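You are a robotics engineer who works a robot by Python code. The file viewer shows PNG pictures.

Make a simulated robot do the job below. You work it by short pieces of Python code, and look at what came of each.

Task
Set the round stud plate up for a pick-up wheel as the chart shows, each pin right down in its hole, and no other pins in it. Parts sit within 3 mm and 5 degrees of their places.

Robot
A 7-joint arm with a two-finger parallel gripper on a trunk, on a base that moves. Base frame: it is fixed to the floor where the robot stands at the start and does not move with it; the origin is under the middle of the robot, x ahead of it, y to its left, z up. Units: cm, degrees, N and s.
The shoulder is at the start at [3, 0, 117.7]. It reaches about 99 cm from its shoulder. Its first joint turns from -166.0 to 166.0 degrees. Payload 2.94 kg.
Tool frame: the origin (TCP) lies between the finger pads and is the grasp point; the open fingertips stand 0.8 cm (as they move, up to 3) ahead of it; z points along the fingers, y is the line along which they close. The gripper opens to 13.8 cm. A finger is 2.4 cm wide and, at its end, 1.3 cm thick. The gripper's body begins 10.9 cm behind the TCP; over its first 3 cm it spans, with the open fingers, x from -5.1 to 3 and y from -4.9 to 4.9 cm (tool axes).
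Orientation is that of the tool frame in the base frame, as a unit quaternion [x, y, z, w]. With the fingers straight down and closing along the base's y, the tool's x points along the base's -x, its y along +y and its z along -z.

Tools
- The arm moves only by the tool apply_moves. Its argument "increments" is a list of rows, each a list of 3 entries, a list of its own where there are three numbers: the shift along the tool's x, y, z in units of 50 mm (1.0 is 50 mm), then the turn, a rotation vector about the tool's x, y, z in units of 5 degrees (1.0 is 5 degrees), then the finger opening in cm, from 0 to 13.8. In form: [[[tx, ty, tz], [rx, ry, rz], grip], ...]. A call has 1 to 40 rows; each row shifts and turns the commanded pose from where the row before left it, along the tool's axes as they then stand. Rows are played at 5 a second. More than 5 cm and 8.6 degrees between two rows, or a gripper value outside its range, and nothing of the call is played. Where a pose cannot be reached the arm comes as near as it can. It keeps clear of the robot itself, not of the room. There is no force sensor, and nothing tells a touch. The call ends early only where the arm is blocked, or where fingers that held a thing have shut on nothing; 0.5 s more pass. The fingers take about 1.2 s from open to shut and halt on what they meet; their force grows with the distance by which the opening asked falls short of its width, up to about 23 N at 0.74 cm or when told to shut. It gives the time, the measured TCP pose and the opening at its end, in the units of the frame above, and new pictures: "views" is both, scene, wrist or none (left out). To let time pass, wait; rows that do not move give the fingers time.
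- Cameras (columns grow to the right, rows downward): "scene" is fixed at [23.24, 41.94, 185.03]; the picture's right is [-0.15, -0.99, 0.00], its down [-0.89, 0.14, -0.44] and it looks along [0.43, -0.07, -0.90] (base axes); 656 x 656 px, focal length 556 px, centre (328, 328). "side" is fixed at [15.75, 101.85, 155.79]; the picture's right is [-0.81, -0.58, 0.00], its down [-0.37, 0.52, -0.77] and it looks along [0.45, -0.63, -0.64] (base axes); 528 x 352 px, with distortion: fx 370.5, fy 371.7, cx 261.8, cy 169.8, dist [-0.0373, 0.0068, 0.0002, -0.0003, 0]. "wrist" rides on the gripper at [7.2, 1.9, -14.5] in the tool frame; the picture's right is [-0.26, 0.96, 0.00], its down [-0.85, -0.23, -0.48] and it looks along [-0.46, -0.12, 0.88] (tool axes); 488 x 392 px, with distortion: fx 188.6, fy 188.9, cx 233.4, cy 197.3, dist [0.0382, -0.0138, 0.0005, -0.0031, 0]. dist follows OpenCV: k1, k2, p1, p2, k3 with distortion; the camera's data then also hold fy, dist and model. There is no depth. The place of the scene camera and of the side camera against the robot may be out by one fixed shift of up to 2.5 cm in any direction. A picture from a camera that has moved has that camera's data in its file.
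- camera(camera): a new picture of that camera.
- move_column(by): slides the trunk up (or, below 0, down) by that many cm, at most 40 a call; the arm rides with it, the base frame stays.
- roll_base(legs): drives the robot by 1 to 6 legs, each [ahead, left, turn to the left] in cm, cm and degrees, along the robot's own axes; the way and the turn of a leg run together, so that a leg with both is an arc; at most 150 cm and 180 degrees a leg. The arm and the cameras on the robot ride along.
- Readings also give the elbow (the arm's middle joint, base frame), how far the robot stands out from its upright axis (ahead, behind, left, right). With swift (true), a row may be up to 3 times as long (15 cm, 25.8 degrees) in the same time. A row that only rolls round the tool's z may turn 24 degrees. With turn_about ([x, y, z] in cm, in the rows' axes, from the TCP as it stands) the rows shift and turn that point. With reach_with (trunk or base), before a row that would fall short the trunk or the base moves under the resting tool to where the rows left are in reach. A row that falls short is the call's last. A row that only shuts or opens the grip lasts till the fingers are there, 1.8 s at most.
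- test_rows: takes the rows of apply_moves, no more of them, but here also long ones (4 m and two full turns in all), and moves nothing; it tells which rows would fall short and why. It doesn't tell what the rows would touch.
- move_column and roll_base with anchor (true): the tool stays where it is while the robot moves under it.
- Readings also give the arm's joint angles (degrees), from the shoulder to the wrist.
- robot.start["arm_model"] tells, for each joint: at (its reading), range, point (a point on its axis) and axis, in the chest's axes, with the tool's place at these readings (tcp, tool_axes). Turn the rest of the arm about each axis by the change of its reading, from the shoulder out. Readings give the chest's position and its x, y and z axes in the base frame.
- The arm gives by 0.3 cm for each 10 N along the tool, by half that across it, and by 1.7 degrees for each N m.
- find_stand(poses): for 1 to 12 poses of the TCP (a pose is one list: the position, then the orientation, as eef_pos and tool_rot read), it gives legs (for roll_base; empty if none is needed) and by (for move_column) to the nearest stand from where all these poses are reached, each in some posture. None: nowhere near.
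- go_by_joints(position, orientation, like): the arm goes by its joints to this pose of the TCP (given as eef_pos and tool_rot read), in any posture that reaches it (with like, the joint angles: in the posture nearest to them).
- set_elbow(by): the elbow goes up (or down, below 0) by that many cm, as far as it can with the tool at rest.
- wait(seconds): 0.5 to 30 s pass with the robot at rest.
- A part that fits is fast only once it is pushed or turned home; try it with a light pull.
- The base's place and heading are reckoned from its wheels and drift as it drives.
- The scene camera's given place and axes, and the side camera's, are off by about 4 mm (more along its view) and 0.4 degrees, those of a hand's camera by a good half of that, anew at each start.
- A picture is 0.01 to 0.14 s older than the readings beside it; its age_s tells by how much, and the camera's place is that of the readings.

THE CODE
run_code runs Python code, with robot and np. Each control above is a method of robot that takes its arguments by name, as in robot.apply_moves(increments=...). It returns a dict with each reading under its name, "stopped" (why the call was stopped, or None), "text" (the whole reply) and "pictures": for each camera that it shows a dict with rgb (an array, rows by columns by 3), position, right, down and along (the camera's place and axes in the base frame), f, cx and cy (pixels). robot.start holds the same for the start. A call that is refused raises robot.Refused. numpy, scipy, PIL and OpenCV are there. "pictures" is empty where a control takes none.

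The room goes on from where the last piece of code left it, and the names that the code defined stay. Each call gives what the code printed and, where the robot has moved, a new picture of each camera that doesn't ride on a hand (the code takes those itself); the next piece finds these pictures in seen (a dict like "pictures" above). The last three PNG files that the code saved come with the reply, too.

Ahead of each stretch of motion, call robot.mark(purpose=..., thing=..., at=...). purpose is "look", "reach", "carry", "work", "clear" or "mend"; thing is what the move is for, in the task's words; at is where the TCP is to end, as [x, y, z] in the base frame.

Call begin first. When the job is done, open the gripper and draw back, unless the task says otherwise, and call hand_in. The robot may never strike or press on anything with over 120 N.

Request:
begin()

```text
The code runs in /workdir/runs/start0.
t: 0.0
eef_pos: [39.27, 3.62, 114.58]
tool_rot: [0.0, 1.0, 0.0, 0.0]
grip_width: 13.8
joint angles: [-17.9, -0.1, -12.2, 115.5, 0.0, 64.6, 5.6]
elbow: [6.02, 0.24, 153.58]
trunk travel left (down, up): [-39.7, 5.7]
robot x, y, heading: [-0.2, -0.03, -0.0]
stands out: [44.4, 28.3, 28.3, 28.3]
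chest position: [0.04, -0.02, 117.65]
chest axes: [[1.0, 0.0, 0.0], [0.0, 1.0, 0.0], [0.0, 0.0, 1.0]]
at 0 s; pictures: scene, side
```

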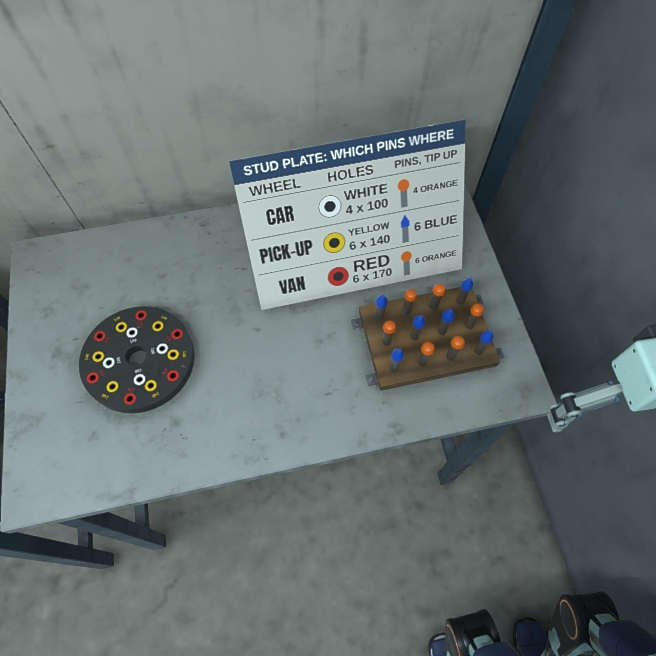

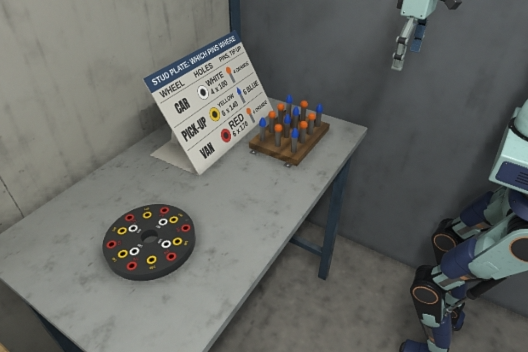

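```python
import numpy as np, cv2
from PIL import Image
s=robot.start
print({k:v for k,v in s.items() if k not in('pictures','text')})
for k,p in s['pictures'].items():
    print(k,{a:b for a,b in p.items() if a!='rgb'})
P=s['pictures']
def crop(p,x0,y0,x1,y1,sc,name):
    im=Image.fromarray(p['rgb']).crop((x0,y0,x1,y1)).resize(((x1-x0)*sc,(y1-y0)*sc),Image.BICUBIC); im.save(name)
crop(P['scene'],70,295,210,425,7,'a.png')
crop(P['scene'],340,265,510,400,6,'b.png')
crop(P['side'],235,85,345,175,9,'c.png')
```

```text
{'stopped': None, 't': 0.0, 'eef_pos': [39.27, 3.62, 114.58], 'tool_rot': [0.0, 1.0, 0.0, 0.0], 'grip_width': 13.8, 'joint angles': [-17.9, -0.1, -12.2, 115.5, 0.0, 64.6, 5.6], 'elbow': [6.02, 0.24, 153.58], 'trunk travel left (down, up)': [-39.7, 5.7], 'robot x, y, heading': [-0.2, -0.03, -0.0], 'stands out': [44.4, 28.3, 28.3, 28.3], 'chest position': [0.04, -0.02, 117.65], 'chest axes': [[1.0, 0.0, 0.0], [0.0, 1.0, 0.0], [0.0, 0.0, 1.0]], 'arm_model': {'at': [-17.87, -0.1, -12.24, 115.5, -0.02, 64.59, 5.65], 'range': [[-164.0, 164.0], [-84.0, 118.0], [-147.0, 147.0], [2.0, 147.0], [-164.0, 164.0], [-115.0, 115.0], [-172.0, 172.0]], 'point': [[3.0, 0.0, -14.0], [3.0, 0.0, 0.0], [2.98, -0.01, 10.8], [6.34, 0.32, 36.01], [17.87, 1.45, 34.29], [39.27, 3.57, 24.08], [39.27, 3.57, 17.08]], 'axis': [[0.0, 0.0, -1.0], [-0.3069, 0.9517, 0.0], [-0.0017, -0.0006, 1.0], [-0.0981, 0.9952, 0.0004], [0.8989, 0.0888, -0.429], [-0.0983, 0.9952, 0.0], [0.0001, 0.0, -1.0]], 'slides': [False, False, False, False, False, False, False], 'tcp': [39.27, 3.57, -3.12], 'tool_axes': [[-1.0, 0.0001, -0.0001], [0.0001, 1.0, 0.0], [0.0001, 0.0, -1.0]]}}
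scene {'position': array([ 23.24,  41.94, 185.03]), 'right': array([-0.1513, -0.9885,  0.    ]), 'down': array([-0.8882,  0.136 , -0.4388]), 'along': array([ 0.4338, -0.0664, -0.8986]), 'f': 555.5, 'cx': 328.0, 'cy': 328.0, 'age_s': 0.114}
wrist {'position': array([ 32.19,   5.44, 129.15]), 'right': array([2.618e-01, 9.651e-01, 4.000e-04]), 'down': array([ 0.8488, -0.2304,  0.4758]), 'along': array([ 0.4593, -0.1241, -0.8796]), 'f': 188.6, 'cx': 233.4, 'cy': 197.3, 'fy': 188.9, 'dist': array([ 0.0382, -0.0138,  0.0005, -0.0031,  0.    ]), 'model': 'radial', 'age_s': 0.118}
side {'position': array([ 15.75, 101.85, 155.79]), 'right': array([-0.8142, -0.5806,  0.    ]), 'down': array([-0.3697,  0.5184, -0.7711]), 'along': array([ 0.4477, -0.6278, -0.6367]), 'f': 370.5, 'cx': 261.8, 'cy': 169.8, 'fy': 371.7, 'dist': array([-0.0373,  0.0068,  0.0002, -0.0003,  0.    ]), 'model': 'radial', 'age_s': 0.125}
at 0 s; pictures: a.png, b.png, c.png
```

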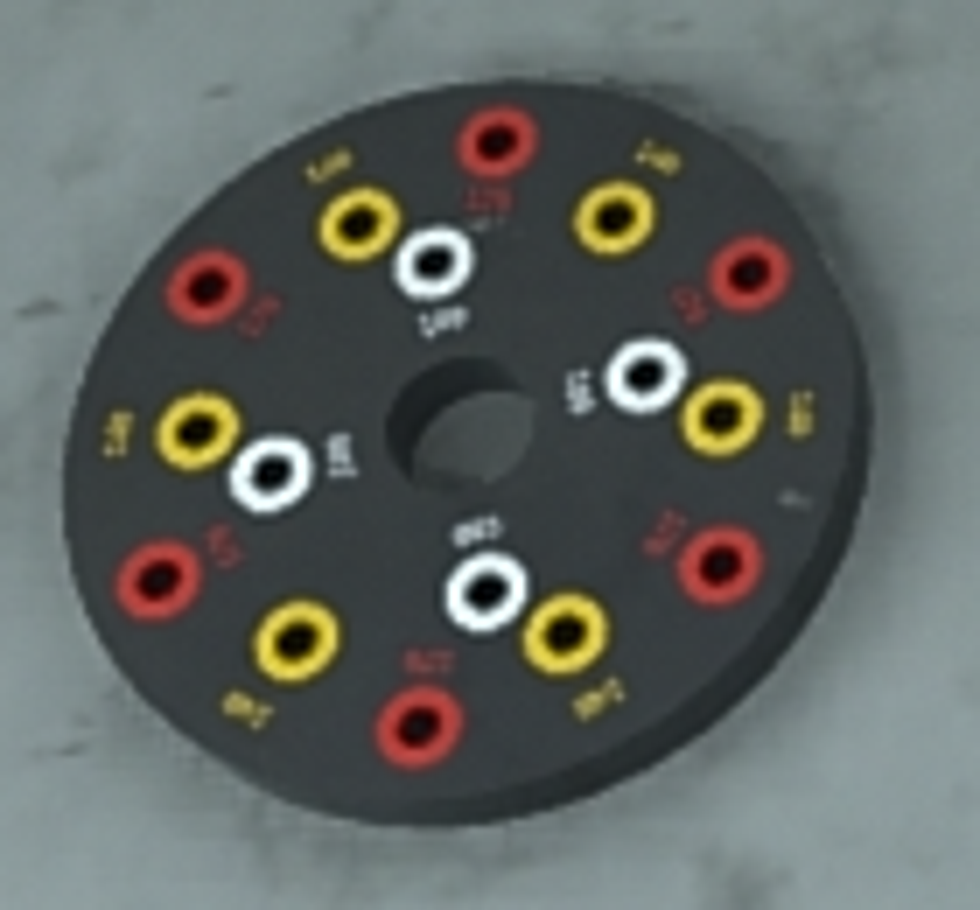

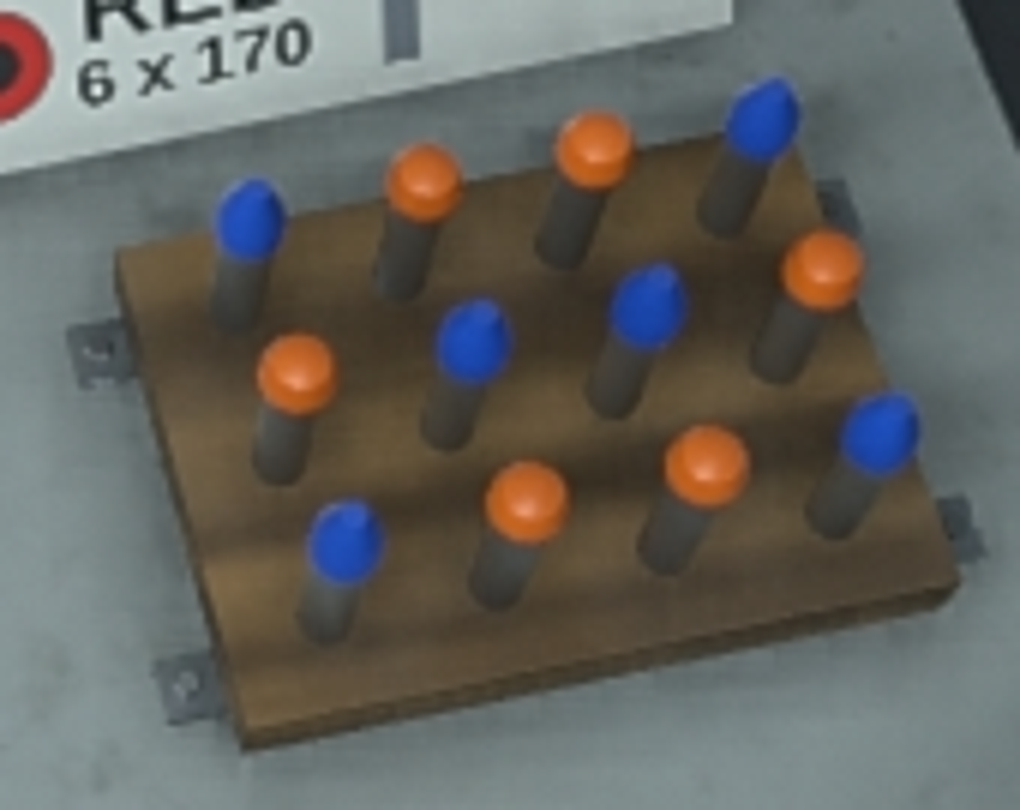

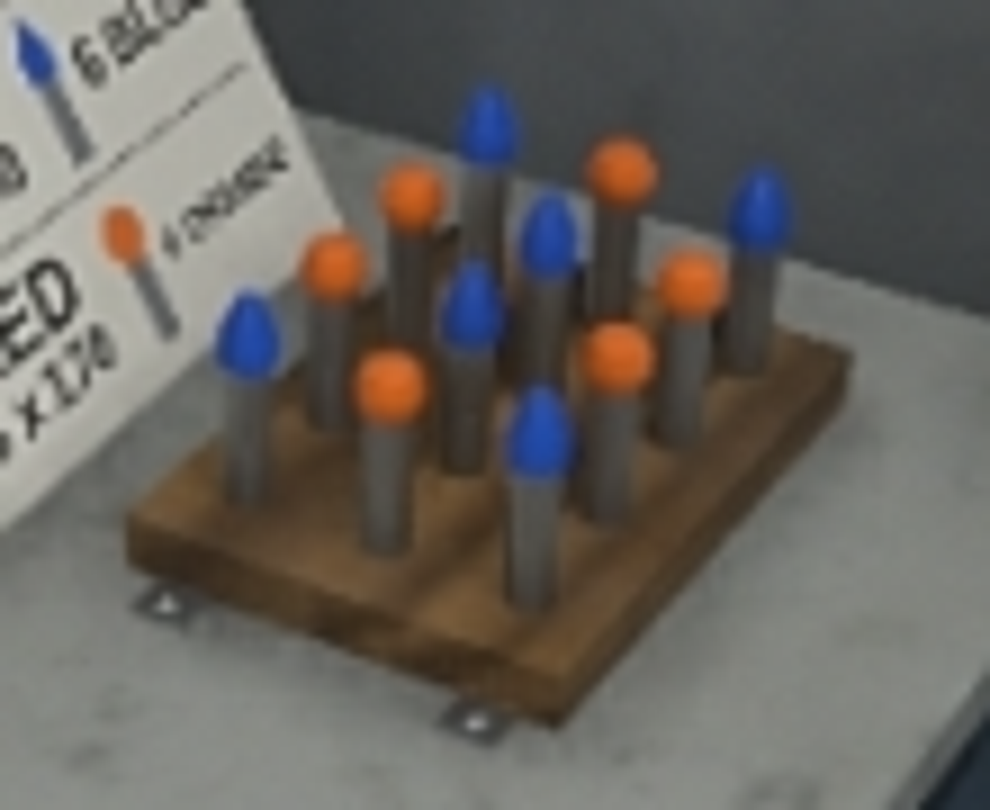

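```python
crop(P['wrist'],0,0,488,392,2,'a.png')
crop(P['scene'],220,110,480,320,4,'b.png')
crop(P['side'],95,195,205,290,9,'c.png')
print(s['text'])
```

```text
t: 0.0
eef_pos: [39.27, 3.62, 114.58]
tool_rot: [0.0, 1.0, 0.0, 0.0]
grip_width: 13.8
joint angles: [-17.9, -0.1, -12.2, 115.5, 0.0, 64.6, 5.6]
elbow: [6.02, 0.24, 153.58]
trunk travel left (down, up): [-39.7, 5.7]
robot x, y, heading: [-0.2, -0.03, -0.0]
stands out: [44.4, 28.3, 28.3, 28.3]
chest position: [0.04, -0.02, 117.65]
chest axes: [[1.0, 0.0, 0.0], [0.0, 1.0, 0.0], [0.0, 0.0, 1.0]]
at 0 s; pictures: a.png, b.png, c.png
```

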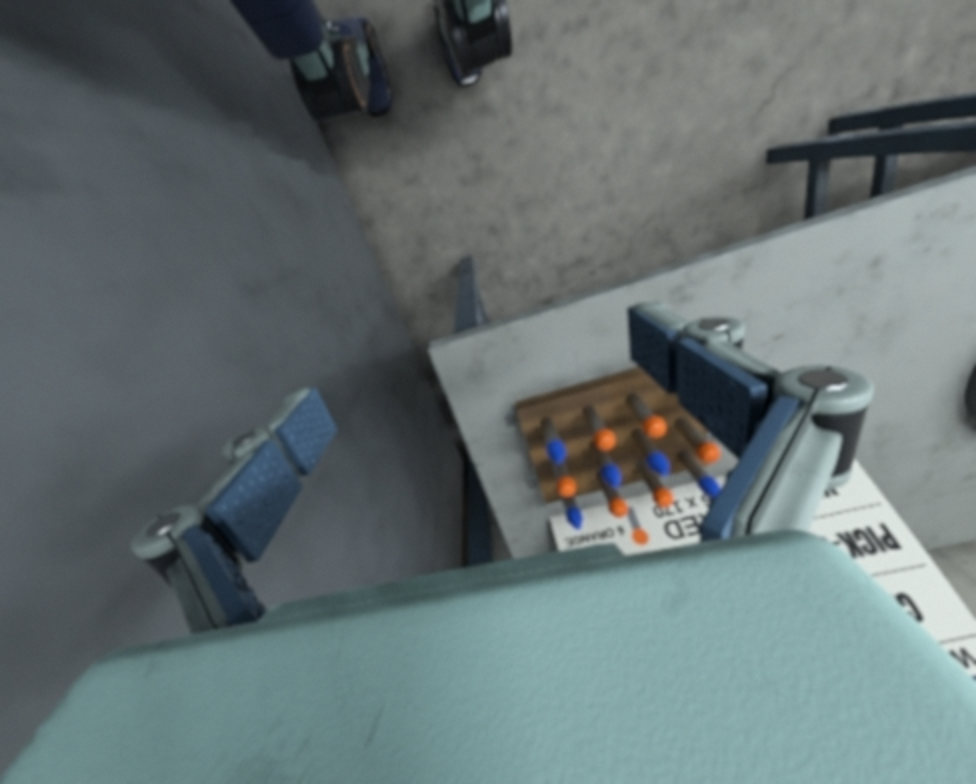

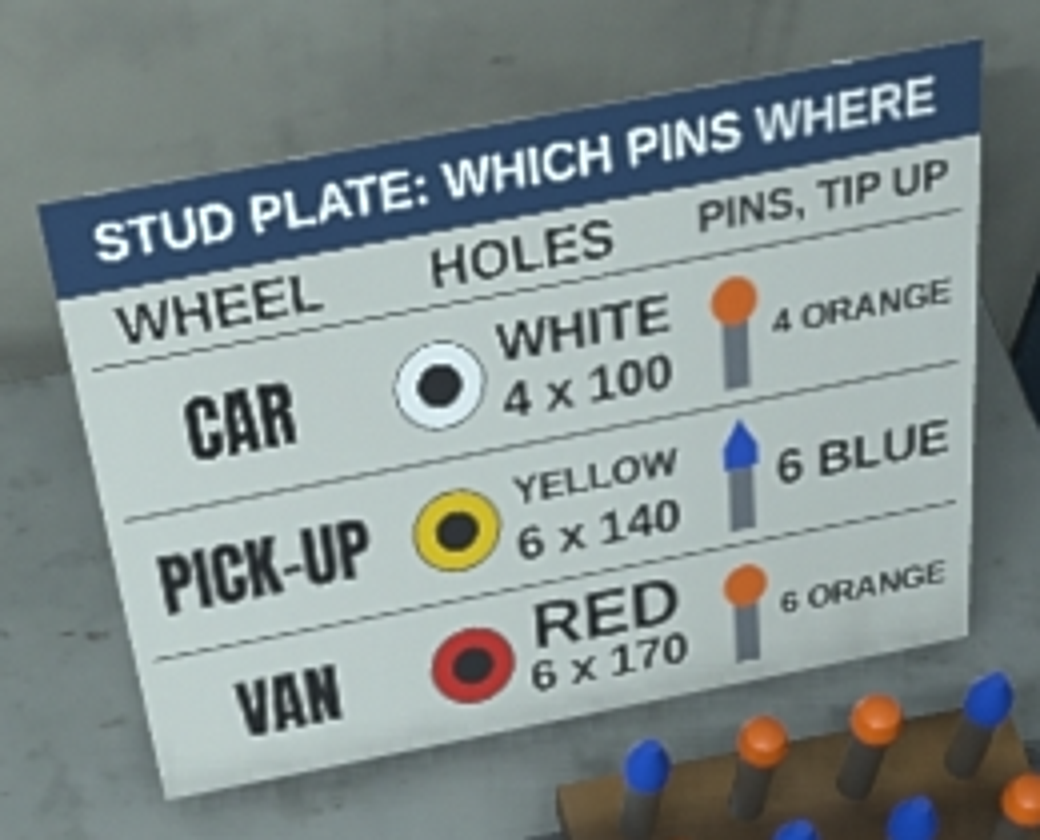

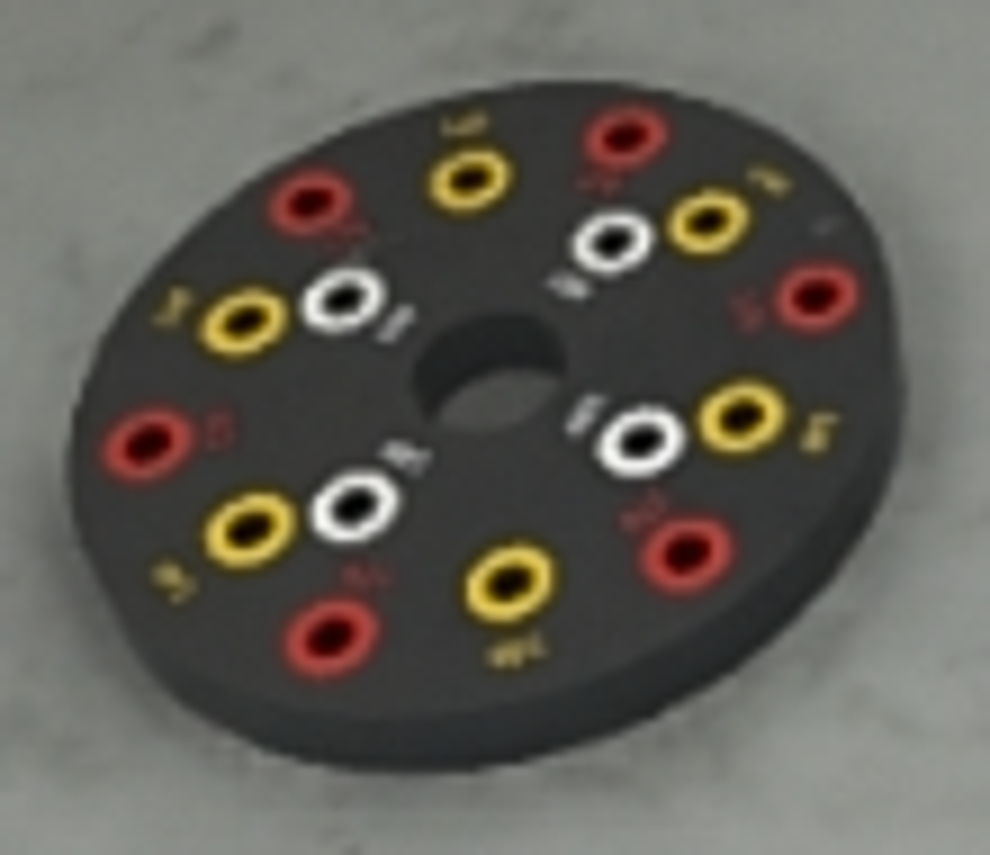

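```python
from scipy.spatial.transform import Rotation as Rot
from scipy.optimize import least_squares
from scipy import ndimage as ndi
def Kd(p):
    K=np.array([[p['f'],0,p['cx']],[0,p.get('fy',p['f']),p['cy']],[0,0,1.]])
    return K,np.array(p.get('dist',np.zeros(5)),float)
def Rc(p):
    M=np.array([p['right'],p['down'],p['along']],float)
    u,_,v=np.linalg.svd(M); return u@v
def proj(p,X):
    X=np.atleast_2d(np.array(X,float)); K,d=Kd(p)
    c=(X-p['position'])@Rc(p).T
    x=c[:,0]/c[:,2]; y=c[:,1]/c[:,2]; r2=x*x+y*y
    k=1+d[0]*r2+d[1]*r2*r2+d[4]*r2**3
    xd=x*k+2*d[2]*x*y+d[3]*(r2+2*x*x); yd=y*k+d[2]*(r2+2*y*y)+2*d[3]*x*y
    return np.c_[K[0,0]*xd+K[0,2],K[1,1]*yd+K[1,2]]
def ray(p,uv):
    K,d=Kd(p)
    n=cv2.undistortPointsIter(np.array(uv,float).reshape(-1,1,2),K,d,None,None,(3,50,1e-9)).reshape(-1,2)
    r=np.c_[n,np.ones(len(n))]@Rc(p); r/=np.linalg.norm(r,axis=1)[:,None]
    return r if np.ndim(uv)>1 else r[0]
def tri(obs):
    A=np.zeros((3,3));b=np.zeros(3)
    for p,uv in obs:
        r=ray(p,uv);M=np.eye(3)-np.outer(r,r);A+=M;b+=M@p['position']
    X=np.linalg.solve(A,b)
    return X,[np.round(proj(p,X)[0]-uv,2) for p,uv in obs]
def onz(p,uv,z):
    r=ray(p,uv)
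    if r.ndim==1: return p['position']+r*(z-p['position'][2])/r[2]
    return p['position']+r*((z-p['position'][2])/r[:,2])[:,None]
def blobs(p,col,minA=8,box=None):
    im=p['rgb'].astype(float);R,G,B=im[...,0],im[...,1],im[...,2]
    if col=='y': m=((R+G)/2-B>55)&(G>0.72*R)
    if col=='b': m=(B-R>55)&(B-G>40)
    if col=='o': m=(R-B>85)&(R-G>50)&(G>B+12)
    if col=='r': m=(R-G>45)&(abs(G-B)<18)
    if col=='w': m=(im.min(-1)>170)
    m=ndi.binary_fill_holes(m)
    l,n=ndi.label(m);out=[]
    for i in range(1,n+1):
        yy,xx=np.nonzero(l==i)
        if len(xx)<minA: continue
        c=(xx.mean(),yy.mean())
        if box and not(box[0]<c[0]<box[2] and box[1]<c[1]<box[3]): continue
        out.append((c[0],c[1],len(xx)))
    return np.array(out)
np.set_printoptions(precision=2,suppress=True,linewidth=160)
for cam,b1,b2 in(('scene',(70,295,210,425),(340,275,510,400)),('side',(95,195,205,290),(250,90,345,175))):
    for c in 'yrw': print(cam,c,blobs(P[cam],c,20,b1).tolist() and np.round(blobs(P[cam],c,20,b1),1).tolist())
    for c in 'bo': print(cam,c,np.round(blobs(P[cam],c,15,b2),1).tolist())
for c in 'bo': print('wrist',c,np.round(blobs(P['wrist'],c,15),1).tolist())
```

```text
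scene y [[157.4, 325.7, 98.0], [120.8, 326.6, 95.0], [172.7, 354.1, 106.0], [97.8, 356.1, 104.0], [150.4, 385.1, 112.0], [111.8, 386.2, 112.0]]
scene r [[140.6, 314.9, 94.0], [176.4, 333.7, 99.0], [99.2, 335.6, 97.0], [172.3, 375.2, 111.0], [92.3, 377.5, 112.0], [129.4, 398.4, 118.0]]
scene w [[131.6, 332.0, 79.0], [161.7, 348.3, 84.0], [108.2, 362.3, 91.0], [139.0, 379.1, 95.0]]
scene b [[466.8, 284.4, 125.0], [381.0, 301.2, 116.0], [447.6, 315.9, 124.0], [418.4, 321.6, 126.0], [486.5, 336.8, 130.0], [397.1, 355.1, 121.0]]
scene o [[438.8, 289.8, 113.0], [410.2, 295.2, 104.0], [476.5, 309.5, 119.0], [389.1, 326.9, 130.0], [457.1, 342.2, 136.0], [427.3, 348.2, 136.0]]
side y [[147.0, 214.6, 47.0], [173.1, 219.2, 50.0], [121.5, 230.4, 59.0], [176.8, 240.8, 60.0], [122.4, 253.4, 68.0], [151.2, 259.2, 72.0]]
side r [[163.9, 209.9, 51.0], [129.1, 217.2, 53.0], [185.3, 227.5, 58.0], [111.0, 243.9, 63.0], [170.8, 256.0, 77.0], [131.3, 265.2, 74.0]]
side w [[162.5, 221.4, 39.0], [132.5, 227.7, 41.0], [165.8, 243.8, 49.0], [133.9, 250.9, 51.0]]
side b [[288.9, 98.8, 43.0], [319.0, 108.1, 44.0], [295.7, 111.0, 43.0], [287.2, 118.8, 39.0], [262.3, 122.3, 47.0], [294.6, 133.0, 48.0]]
side o [[303.5, 103.5, 32.0], [280.5, 106.5, 32.0], [271.7, 114.1, 35.0], [311.2, 116.2, 40.0], [303.2, 124.1, 44.0], [278.0, 127.3, 47.0]]
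wrist b [[278.1, 225.2, 80.0], [329.4, 231.3, 86.0], [305.9, 237.3, 74.0], [355.2, 242.9, 78.0], [287.2, 258.5, 60.0]]
wrist o [[327.7, 213.0, 101.0], [302.6, 219.4, 86.0], [354.4, 226.0, 76.0], [283.3, 242.9, 75.0], [331.6, 248.4, 56.0], [309.3, 253.4, 53.0], [319.8, 267.9, 38.0]]
at 0 s; pictures: none, as the robot has not moved
```

```python
S,D,W=P['scene'],P['side'],P['wrist']
ys=blobs(S,'y',20,(70,295,210,425))[:,:2]; yd=blobs(D,'y',20,(95,195,205,290))[:,:2][[0,2,1,4,3,5]]
Y=[]
for a,b in zip(ys,yd):
    X,e=tri([(S,a),(D,b)]);Y.append(X);print('Y',X,e)
Y=np.array(Y);print(Y.mean(0),np.linalg.norm(Y-Y.mean(0),axis=1))
bs=blobs(S,'b',15,(340,275,510,400))[:,:2]; bd=blobs(D,'b',15,(250,90,345,175))[:,:2][[0,4,2,3,1,5]]
bw=[(287.2,258.5),(355.2,242.9),(305.9,237.3),(329.4,231.3),(278.1,225.2),None]
os_=blobs(S,'o',15,(340,275,510,400))[:,:2]; od=blobs(D,'o',15,(250,90,345,175))[:,:2][[1,2,0,5,3,4]]
ow=[(309.3,253.4),(331.6,248.4),(283.3,242.9),(354.4,226),(302.6,219.4),(327.7,213)]
Bl=[];Or=[]
for L,n,A,B_,C in((Bl,'B',bs,bd,bw),(Or,'O',os_,od,ow)):
  for a,b,c in zip(A,B_,C):
    X,e=tri([(S,a),(D,b)]);L.append(X);print(n,X,e,None if c is None else (proj(W,X)[0]-c, onz(W,c,X[2])-X))
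# rack corners, feet, chart corners
def sc(x,y): return (340+x/6-.5,265+y/6-.5)
def sd(x,y): return (235+x/9-.5,85+y/9-.5)
for n,a,b in[('rack near-left top',sc(243,733),sd(565,680)),('near-right top',sc(960,577),sd(853,352)),('far-left top',sc(118,250),sd(125,513)),('screw1',sc(187,686),sd(474,721)),('screw2',sc(100,350),sd(168,603)),('pin foot',sc(324,622),sd(531,598)),('pin tip',sc(355,507),sd(541,386))]:
    print(n,*tri([(S,a),(D,b)]))
for n,a,b in[('chart TL',(229.5,161),(143,78)),('TR',(465,120),(234,31)),('BL',(261,309),(198,175)),('table NR',(556,411),(368,127))]:
    print(n,*tri([(S,a),(D,b)]))
```

```text
Y [74.77 67.12 89.9 ] [array([-0.48, -0.81]), array([0.66, 0.35])]
Y [75.66 74.05 89.91] [array([-0.59, -0.93]), array([0.8 , 0.42])]
Y [68.43 64.44 89.86] [array([-0.55, -1.01]), array([0.79, 0.42])]
Y [70.1  78.23 89.91] [array([-0.58, -0.94]), array([0.84, 0.43])]
Y [62.9  68.64 89.85] [array([-0.6 , -1.14]), array([0.92, 0.48])]
Y [63.71 75.54 89.9 ] [array([-0.6 , -1.08]), array([0.93, 0.47])]
[69.26 71.34 89.89] [6.94 6.95 6.95 6.94 6.91 6.96]
B [71.05  8.81 96.62] [array([-0.35, -0.74]), array([0.41, 0.21])] (array([1.34, 7.88]), array([-2.69,  0.04,  0.  ]))
B [70.14 25.06 96.32] [array([-0.37, -0.77]), array([0.46, 0.25])] (array([3.46, 7.04]), array([-2.39, -0.82,  0.  ]))
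B [65.36 13.84 96.4 ] [array([-0.43, -0.92]), array([0.52, 0.26])] (array([1.33, 7.02]), array([-2.13, -0.11,  0.  ]))
B [65.02 19.28 96.45] [array([-0.44, -0.92]), array([0.54, 0.27])] (array([2.8 , 7.23]), array([-2.22, -0.53,  0.  ]))
B [60.25  8.1  96.48] [array([-0.44, -0.93]), array([0.52, 0.24])] (array([0.56, 7.26]), array([-1.97,  0.18,  0.  ]))
B [59.27 24.37 96.33] [array([-0.45, -0.98]), array([0.59, 0.28])] None
O [70.88 14.08 96.29] [array([-0.33, -0.68]), array([0.39, 0.21])] (array([0.81, 7.42]), array([-2.47,  0.01,  0.  ]))
O [70.56 19.54 96.3 ] [array([-0.34, -0.71]), array([0.41, 0.22])] (array([2.07, 7.24]), array([-2.44, -0.4 ,  0.  ]))
O [65.79  8.37 96.43] [array([-0.34, -0.72]), array([0.4, 0.2])] (array([0.15, 7.5 ]), array([-2.26,  0.29,  0.  ]))
O [64.82 24.64 96.32] [array([-0.41, -0.87]), array([0.52, 0.27])] (array([3.06, 6.57]), array([-2.01, -0.68,  0.  ]))
O [60.08 13.39 96.23] [array([-0.35, -0.75]), array([0.43, 0.2 ])] (array([0.15, 6.65]), array([-1.76,  0.14,  0.  ]))
O [59.69 18.88 96.36] [array([-0.36, -0.77]), array([0.45, 0.21])] (array([1.65, 6.49]), array([-1.75, -0.27,  0.  ]))
rack near-left top [56.14 27.42 89.95] [array([-0.26, -0.59]), array([0.36, 0.17])]
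near-right top [57.77  4.52 89.86] [array([-0.13, -0.29]), array([0.16, 0.07])]
far-left top [73.08 28.27 89.96] [array([-0.42, -0.86]), array([0.53, 0.29])]
screw1 [58.73 28.52 87.76] [array([-0.36, -0.8 ]), array([0.5 , 0.24])]
screw2 [70.65 29.17 87.76] [array([-0.36, -0.76]), array([0.47, 0.25])]
pin foot [59.34 24.27 89.91] [array([-0.31, -0.68]), array([0.41, 0.2 ])]
pin tip [59.55 24.2  98.09] [array([-0.29, -0.62]), array([0.37, 0.18])]
chart TL [ 90.96  48.32 113.89] [array([-0.53, -0.87]), array([0.55, 0.39])]
TR [ 94.73   6.67 113.28] [array([-0.48, -1.03]), array([0.5 , 0.36])]
BL [76.51 47.32 87.95] [array([-0.59, -1.12]), array([0.78, 0.43])]
table NR [47.23 -3.33 88.41] [array([-0.1 , -0.21]), array([0.12, 0.04])]
at 0 s; pictures: none, as the robot has not moved
```

```python
for uv in[(556,411),(400,443),(200,487),(1,529),(12,241)]: print(uv,onz(S,uv,87.6))
for uv in[(444,484),(163,545),(112,566)]: print('floor',onz(S,uv,0))
crop(S,536,320,656,450,7,'a.png'); crop(D,375,0,475,85,9,'b.png')
q=[0,1,0,0]
poses=[[69,8.8,97]+q,[69,8.8,110]+q,[58,8,97]+q,[73.5,74,97]+q,[68,78,110]+q,[73.5,74,110]+q,[61,68,97]+q]
print(robot.find_stand(poses=poses))
AM=s['arm_model']
def fk(j):
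    Rm=np.eye(3);t=np.zeros(3);pts=[]
    for a,a0,p,ax in zip(j,AM['at'],AM['point'],AM['axis']):
        p=np.array(p);ax=np.array(ax)/np.linalg.norm(ax)
        pts.append(Rm@p+t)
        r=Rot.from_rotvec(ax*np.radians(a-a0)).as_matrix()
        t=t+Rm@(p-r@p);Rm=Rm@r
    return Rm@np.array(AM['tcp'])+t,Rm@np.array(AM['tool_axes']).T,pts
pt=np.array(AM['point']);print(np.linalg.norm(pt[3]-pt[1]),np.linalg.norm(pt[5]-pt[3]))
```

```text
(556, 411) [47.39 -3.72 87.6 ]
(400, 443) [45.92 25.56 87.6 ]
(200, 487) [43.64 60.99 87.6 ]
(1, 529) [41.8  93.97 87.6 ]
(12, 241) [100.61  97.66  87.6 ]
floor [50.9  -0.55  0.  ]
floor [46.02 90.42  0.  ]
floor [ 42.32 106.01   0.  ]
{'stopped': None, 'text': 'legs: [[30.0, 37.5, 0.0]]\nby: 0.0', 'legs': [[30.0, 37.5, 0.0]], 'by': 0.0, 'pictures': {}}
36.16597987059109 35.174881662913954
at 0 s; pictures: scene, side, a.png, b.png
```

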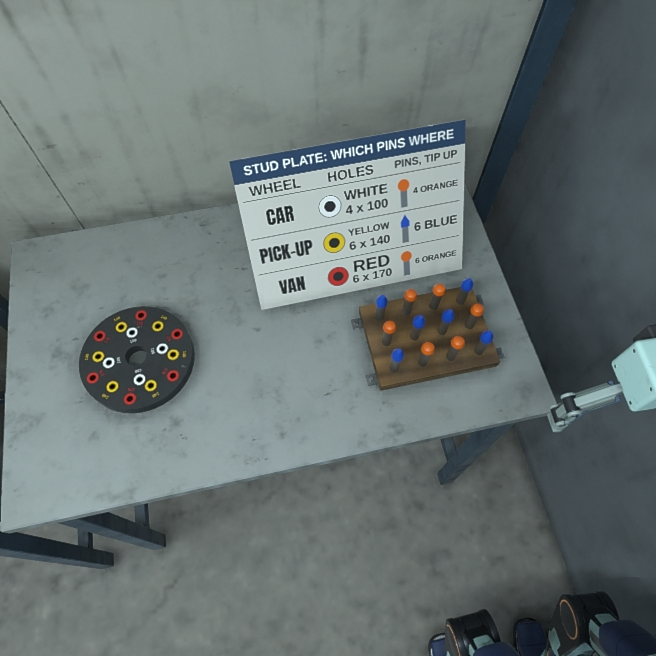

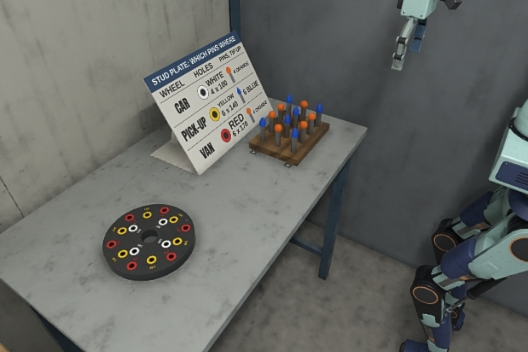

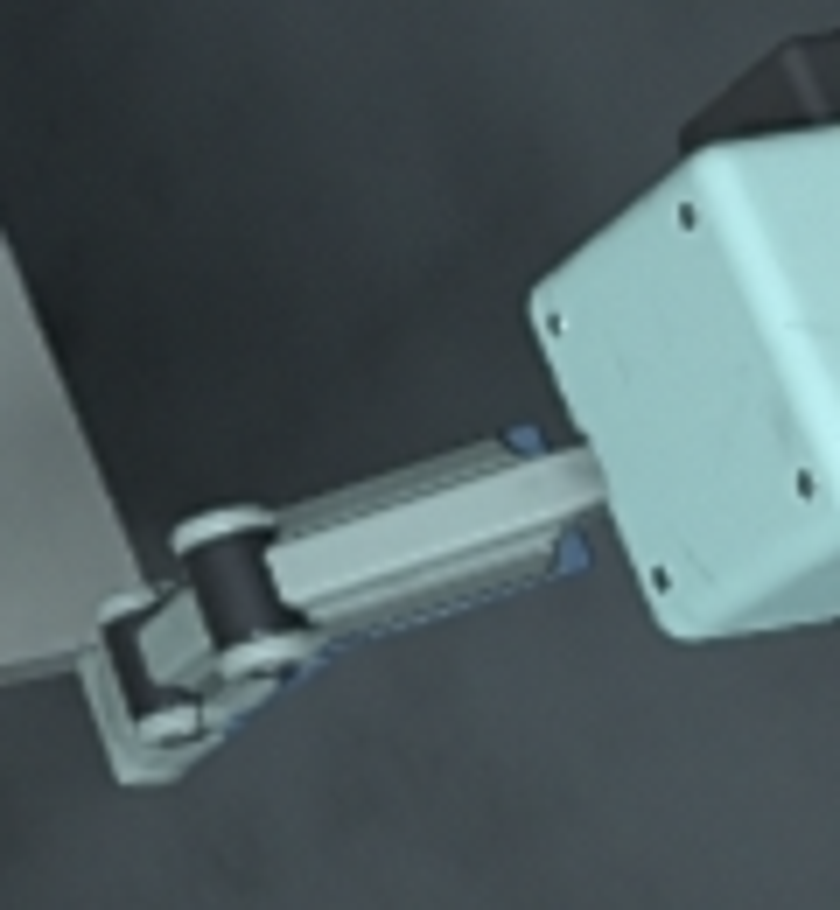

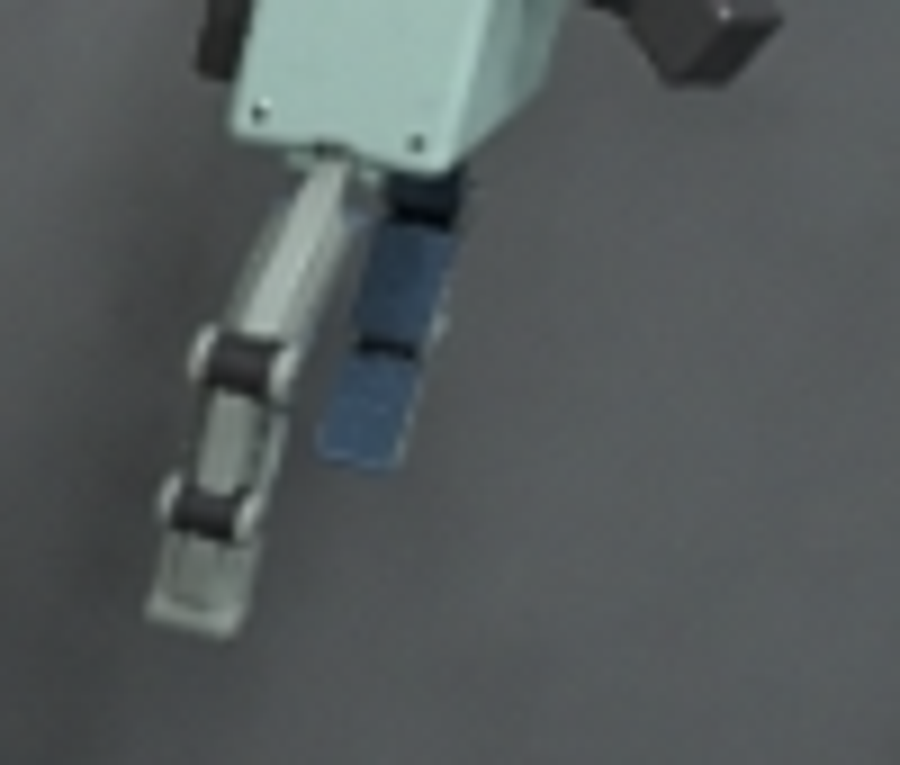

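```python
R0=Rot.from_quat([0,1,0,0]).as_matrix()
p0=np.array(s['eef_pos'])
def test_to(p):
    d=R0.T@(np.array(p)-p0)/5
    return robot.test_rows(increments=[[d.tolist(),[0,0,0],13.8]])['text']
base=np.array([12,43,0])
for p in[[69.5,8.8,97],[69.5,8.8,108],[74,74,97],[74,74,108],[68.5,78,108],[76,76,108],[78,78,100]]:
    print(p,np.hypot(p[0]-15,p[1]-43).round(1),test_to(np.array(p)-base))
# shift of fixed cameras from the finger's features
def w2(x,y): return (x/2-.5,y/2-.5)
def s7(x,y): return (536+x/7-.5,320+y/7-.5)
def d9(x,y): return (375+x/9-.5,y/9-.5)
F=[]
for n,a,b,c in[('knuckle',s7(268,660),d9(292,372),w2(822,378)),('knuckle2',s7(168,727),d9(255,517),w2(713,325)),('tip',s7(122,780),d9(236,625),w2(657,305))]:
    X,e=tri([(S,a),(D,b)]);print(n,X,e,onz(W,c,X[2])-X);F.append((X,c))
pts=[(X,c) for X,c in zip(Bl+Or,bw+ow) if c is not None]
def res(d): return np.concatenate([(proj(W,X+d)[0]-c)*np.linalg.norm(X-W['position'])/188 for X,c in pts+F])
r=least_squares(res,np.zeros(3));print(r.x,r.fun)
```

```text
[69.5, 8.8, 97] 64.3 every row is in reach
[69.5, 8.8, 108] 64.3 every row is in reach
[74, 74, 97] 66.6 every row is in reach
[74, 74, 108] 66.6 every row is in reach
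[68.5, 78, 108] 63.9 every row is in reach
[76, 76, 108] 69.4 every row is in reach
[78, 78, 100] 72.1 would fall short: row 1 (row 1: the arm is stretched; short by 1.5 cm and 0.0 degrees; no clear posture reaches the last pose from here; it does with the base 10.0 cm ahead and 0.0 to the left; it does with the tool turned by [11.0, -11.0, 0.0] degrees about the base axes; with reach_with the robot looks for a place from which the rows are in reach)
knuckle [ 37.85  11.42 123.91] [array([-0.34, -0.69]), array([0.35, 0.1 ])] [-1.81 -1.44  0.  ]
knuckle2 [ 37.88  11.56 119.98] [array([-0.24, -0.49]), array([0.25, 0.08])] [-1.23 -0.99  0.  ]
tip [ 37.78  11.2  116.77] [array([-0.2 , -0.42]), array([0.22, 0.07])] [-0.76 -0.61  0.  ]
[-0.03  0.48 -2.25] [ 0.24  0.08  0.01 -0.07  0.02 -0.03  0.1   0.05  0.12  0.09 -0.14 -0.01 -0.07 -0.04 -0.02  0.06 -0.13 -0.09 -0.23 -0.   -0.18 -0.01 -0.06  0.13  0.23  0.04
  0.16 -0.19]
at 0 s; pictures: scene, side
```

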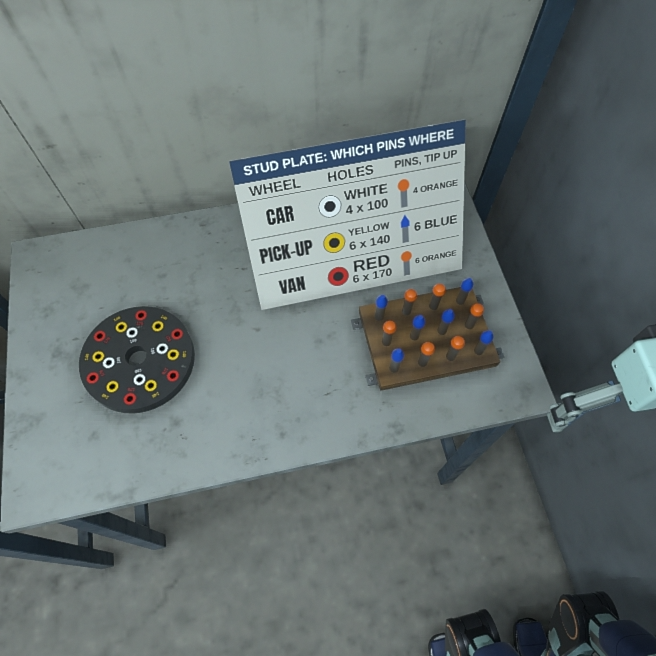

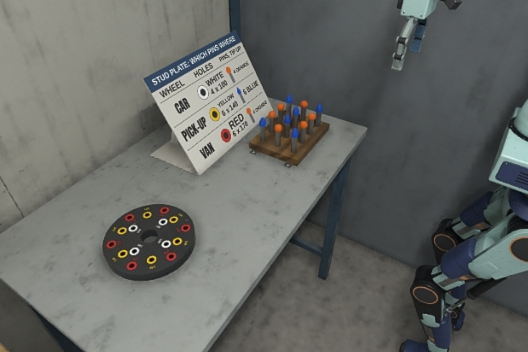

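```python
robot.mark(purpose="reach",thing="blue pins and the stud plate",at=[53.3,48.6,114.6])
r=robot.roll_base(legs=[[14,45,0]])
print(r['text'])
last=r
c=robot.camera(camera='wrist');print(c['text']);W1=c['pictures']['wrist'];crop(W1,0,0,488,392,2,'a.png')
print({a:b for a,b in W1.items() if a!='rgb'}); print({a:b for a,b in r['pictures']['scene'].items() if a!='rgb'})
```

```text
t: 4.5
eef_pos: [53.25, 49.14, 114.38]
tool_rot: [-0.004, 1.0, 0.0, 0.001]
grip_width: 13.8
joint angles: [-17.9, -0.1, -12.2, 115.5, 0.0, 64.6, 5.7]
elbow: [20.27, 45.77, 153.88]
trunk travel left (down, up): [-39.7, 5.7]
robot x, y, heading: [14.14, 45.22, 0.7]
stands out: [44.4, 28.3, 28.3, 28.3]
chest position: [13.93, 45.14, 117.72]
chest axes: [[1.0, 0.0095, -0.0002], [-0.0095, 1.0, 0.0003], [0.0002, -0.0003, 1.0]]
taken
{'position': array([ 46.08,  50.93, 129.04]), 'right': array([0.25, 0.97, 0.  ]), 'down': array([ 0.85, -0.22,  0.48]), 'along': array([ 0.46, -0.12, -0.88]), 'f': 188.6, 'cx': 233.4, 'cy': 197.3, 'fy': 188.9, 'dist': array([ 0.04, -0.01,  0.  , -0.  ,  0.  ]), 'model': 'radial', 'age_s': 0.13}
{'position': array([ 23.24,  41.94, 185.03]), 'right': array([-0.15, -0.99,  0.  ]), 'down': array([-0.89,  0.14, -0.44]), 'along': array([ 0.43, -0.07, -0.9 ]), 'f': 555.5, 'cx': 328.0, 'cy': 328.0, 'age_s': 0.126}
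at 5 s; pictures: scene, side, a.png
```

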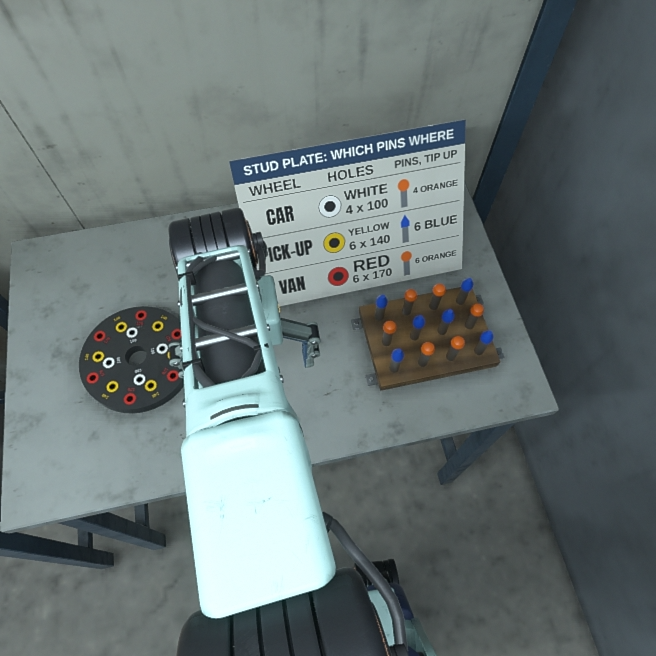

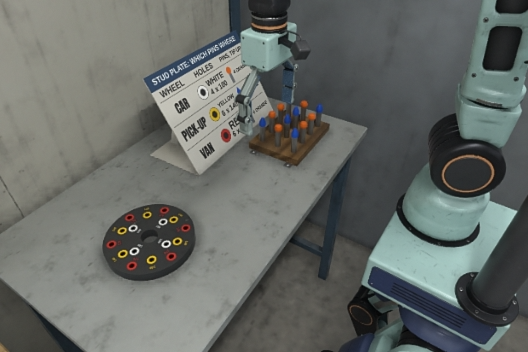

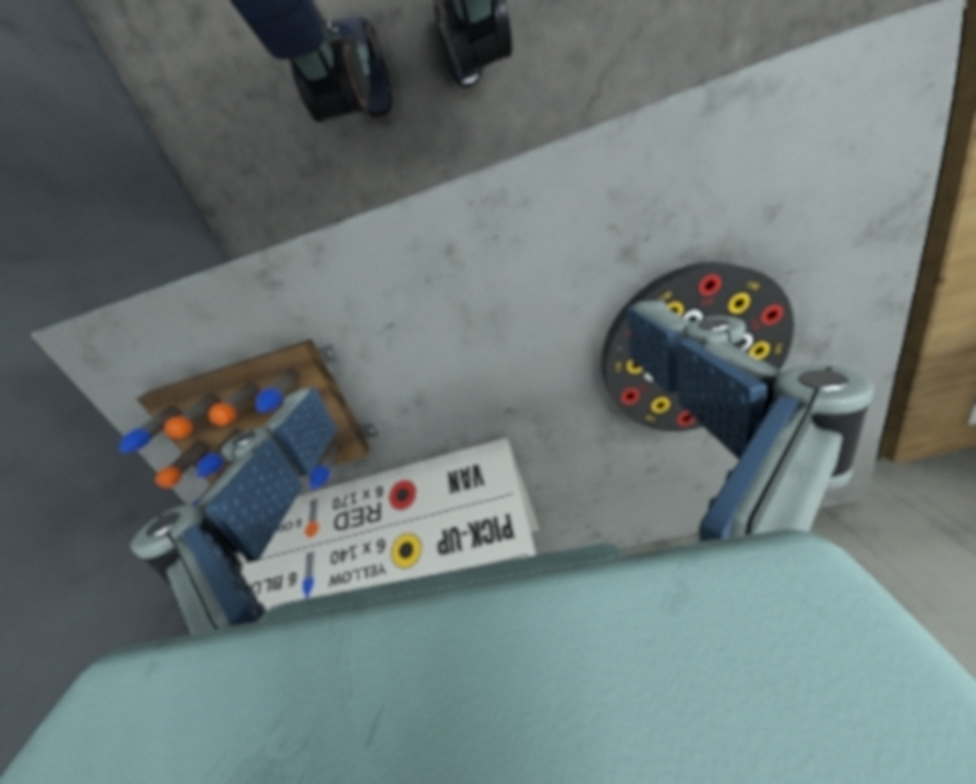

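```python
np.set_printoptions(precision=4)
for p in(W,W1): print(p['position'],p['right'],p['down'],p['along'])
print(Rot.from_matrix(Rc(W1).T@Rc(W)).as_rotvec(degrees=True))
print({k:v for k,v in last.items() if k not in('pictures','text')})
print({k:v for k,v in c.items() if k not in('pictures','text')})
c2=robot.camera(camera='wrist')['pictures']['wrist'];print(c2['position'],c2['right'],np.abs(c2['rgb'].astype(int)-W1['rgb']).mean())
np.set_printoptions(precision=2)
sh=np.array([0,.48,-2.25])
for col in 'yrbo': print(col,blobs(W1,col,15).round(1).tolist())
print(proj(W1,Y+sh));print(proj(W1,np.array(Bl)+sh));print(proj(W1,np.array(Or)+sh))
```

```text
[ 32.19   5.44 129.15] [0.2618 0.9651 0.0004] [ 0.8488 -0.2304  0.4758] [ 0.4593 -0.1241 -0.8796]
[ 46.08  50.93 129.04] [0.253  0.9675 0.0009] [ 0.8511 -0.223   0.4752] [ 0.4599 -0.1195 -0.8799]
[0.0339 0.0309 0.5191]
{'stopped': None, 't': 4.5, 'eef_pos': [53.25, 49.14, 114.38], 'tool_rot': [-0.004, 1.0, 0.0, 0.001], 'grip_width': 13.8, 'joint angles': [-17.9, -0.1, -12.2, 115.5, 0.0, 64.6, 5.7], 'elbow': [20.27, 45.77, 153.88], 'trunk travel left (down, up)': [-39.7, 5.7], 'robot x, y, heading': [14.14, 45.22, 0.7], 'stands out': [44.4, 28.3, 28.3, 28.3], 'chest position': [13.93, 45.14, 117.72], 'chest axes': [[1.0, 0.0095, -0.0002], [-0.0095, 1.0, 0.0003], [0.0002, -0.0003, 1.0]]}
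{'stopped': None, 'taken': ''}
[ 46.08  50.93 129.04] [0.253  0.9675 0.0009] 0.8803686433589829
y [[369.1, 151.1, 92.0], [337.9, 153.1, 32.0], [379.7, 174.5, 66.0], [315.8, 183.7, 26.0], [330.0, 202.0, 55.0], [202.7, 274.9, 193.0]]
r [[354.5, 142.0, 100.0], [385.5, 156.9, 89.0], [314.8, 197.6, 59.0], [342.1, 209.2, 42.0], [200.9, 247.0, 144.0]]
b [[133.7, 199.5, 113.0], [66.4, 219.9, 135.0], [104.0, 231.9, 101.0], [158.9, 237.7, 88.0], [153.4, 292.5, 38.0]]
o [[110.6, 206.9, 111.0], [88.6, 213.5, 107.0], [83.5, 238.0, 75.0], [155.4, 264.2, 20.0]]
[[326.24 201.44]
 [355.32 198.35]
 [313.79 181.38]
 [375.49 173.87]
 [331.85 154.62]
 [364.98 150.14]]
[[ 93.36 255.22]
 [154.69 237.82]
 [ 99.15 232.44]
 [120.25 226.34]
 [ 61.16 220.23]
 [128.26 199.39]]
[[113.67 249.39]
 [133.88 243.84]
 [ 78.63 238.84]
 [142.25 220.21]
 [ 83.47 213.68]
 [105.33 206.89]]
at 5 s; pictures: none, as the robot has not moved
```

```python
def Ryaw(a): return Rot.from_euler('z',a,degrees=True).as_matrix()@R0
# tool<-camera rotation from the start (tool pose known from the arm model)
Rtc=R0.T@Rc(W).T
ptc=np.array([7.2,1.9,-14.5])
def tool_from_cam(p):
    Rt=Rc(p).T@Rtc.T
    return p['position']-Rt@ptc,Rt
cmd={'p':np.array([53.25,48.9,114.5]),'R':tool_from_cam(W1)[1],'g':13.8}
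LOG=[]
def rows_for(poses):
    p,R=cmd['p'].copy(),cmd['R'].copy();rows=[]
    for q,Q,g in poses:
        d=R.T@(q-p)/5; rv=Rot.from_matrix(R.T@Q).as_rotvec(degrees=True)/5
        rows.append([d.tolist(),rv.tolist(),float(g)]);p,R=q,Q
    return rows
def path(wps,R=None,g=None,vmax=4.5,acc=1.6,rad=4,vend=None,gfrac=(0,.8),rfrac=(0,1)):
    """rounded polyline from the commanded pose through wps, eased in and out"""
    pts=[cmd['p']]+[np.array(w,float) for w in wps]
    dense=[pts[0]]
    for i in range(1,len(pts)-1):
        a,b,c=pts[i-1],pts[i],pts[i+1]
        rr=rad[i-1] if np.ndim(rad) else rad
        la,lc=np.linalg.norm(a-b),np.linalg.norm(c-b)
        ra,rc_=(rr if np.ndim(rr) else (rr,rr))
        ra=min(ra,la*(1 if i==1 else .5));rc_=min(rc_,lc*(1 if i==len(pts)-2 else .5))
        A=b+(a-b)/la*ra;C=b+(c-b)/lc*rc_
        for t in np.linspace(0,1,20): dense.append((1-t)**2*A+2*t*(1-t)*b+t*t*C)
    dense.append(pts[-1]);dense=np.array(dense)
    sl=np.r_[0,np.cumsum(np.linalg.norm(np.diff(dense,axis=0),axis=1))];L=max(sl[-1],1e-6)
    R=cmd['R'] if R is None else R; g=cmd['g'] if g is None else g
    rv=Rot.from_matrix(cmd['R'].T@R).as_rotvec()
    v=min(vmax,np.sqrt(L*acc));T=L/v+v/acc
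    n=int(max(np.ceil(T),np.ceil(np.degrees(np.linalg.norm(rv))/4),1))
    out=[]
    for k in range(1,n+1):
        t=T*k/n;ta=v/acc
        d=.5*acc*t*t if t<ta else (L-.5*acc*(T-t)**2 if t>T-ta else v*(t-ta/2))
        f=d/L
        q=np.array([np.interp(d,sl,dense[:,i]) for i in range(3)])
        fr=np.clip((f-rfrac[0])/(rfrac[1]-rfrac[0]),0,1);fg=np.clip((k/n-gfrac[0])/(gfrac[1]-gfrac[0]),0,1)
        out.append((q,cmd['R']@Rot.from_rotvec(rv*fr).as_matrix(),cmd['g']+(g-cmd['g'])*fg))
    return out
def fkw(r):
    p,R,_=fk(r['joint angles']);A=np.array(r['chest axes']).T
    return np.array(r['chest position'])+A@p,A@R
def play(poses,tag=''):
    r=robot.apply_moves(increments=rows_for(poses),views='wrist')
    cmd['p'],cmd['R'],cmd['g']=poses[-1][0].copy(),poses[-1][1].copy(),poses[-1][2]
    w=robot.camera(camera='wrist')['pictures']['wrist']
    e={'tag':tag,'r':r,'w':w,'cp':cmd['p'].copy(),'cR':cmd['R'].copy()}
    for cam in('side','scene'): e[cam]=robot.camera(camera=cam)['pictures'][cam]
    LOG.append(e)
    pc,Rt=tool_from_cam(w);pf,Rf=fkw(r)
    print(len(LOG)-1,tag,'t',r['t'],'stopped',r['stopped'],'grip',r['grip_width'],'joints',r['joint angles'],'chest',r['chest position'])
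    print('  cmd',cmd['p'],'read-cmd',np.array(r['eef_pos'])-cmd['p'],'cam-cmd',pc-cmd['p'],'fk-cmd',pf-cmd['p'],'rot cam-cmd',Rot.from_matrix(Rt@cmd['R'].T).as_rotvec(degrees=True),'fk',Rot.from_matrix(Rf@cmd['R'].T).as_rotvec(degrees=True))
    return e
print(fkw(last)[0],tool_from_cam(W1)[0],fkw(s)[0],tool_from_cam(W)[0])
cmd['p']=np.array([53.26,49.08,114.48])
tgt=np.array([59.3,25.9,102.0])
ps=path([[58.8,27,108],tgt],R=Ryaw(3.3),g=3.8,rad=[(12,5)])
print(len(ps),robot.test_rows(increments=rows_for(ps))['text'])
robot.mark(purpose="reach",thing="blue pin",at=tgt.tolist())
e=play(ps,'hover pin1')
crop(e['w'],0,0,488,392,2,'a.png');crop(e['w'],150,90,310,250,6,'b.png');crop(e['side'],235,50,345,175,8,'c.png')
```

```text
[ 53.15  49.14 114.59] [ 53.29  49.1  114.54] [ 39.3    3.6  114.53] [ 39.39   3.54 114.65]
10 every row is in reach
0 hover pin1 t 6.9 stopped None grip 3.78 joints [7.6, 25.2, -21.5, 106.6, 11.7, 50.5, -37.5] chest [13.92, 45.18, 117.72]
  cmd [ 59.3  25.9 102. ] read-cmd [-0.18  0.16 -0.03] cam-cmd [-0.02  0.23 -0.04] fk-cmd [-0.07  0.1  -0.02] rot cam-cmd [0.1  0.08 0.15] fk [0.09 0.13 0.01]
at 7 s; pictures: scene, side, a.png, b.png, c.png
```

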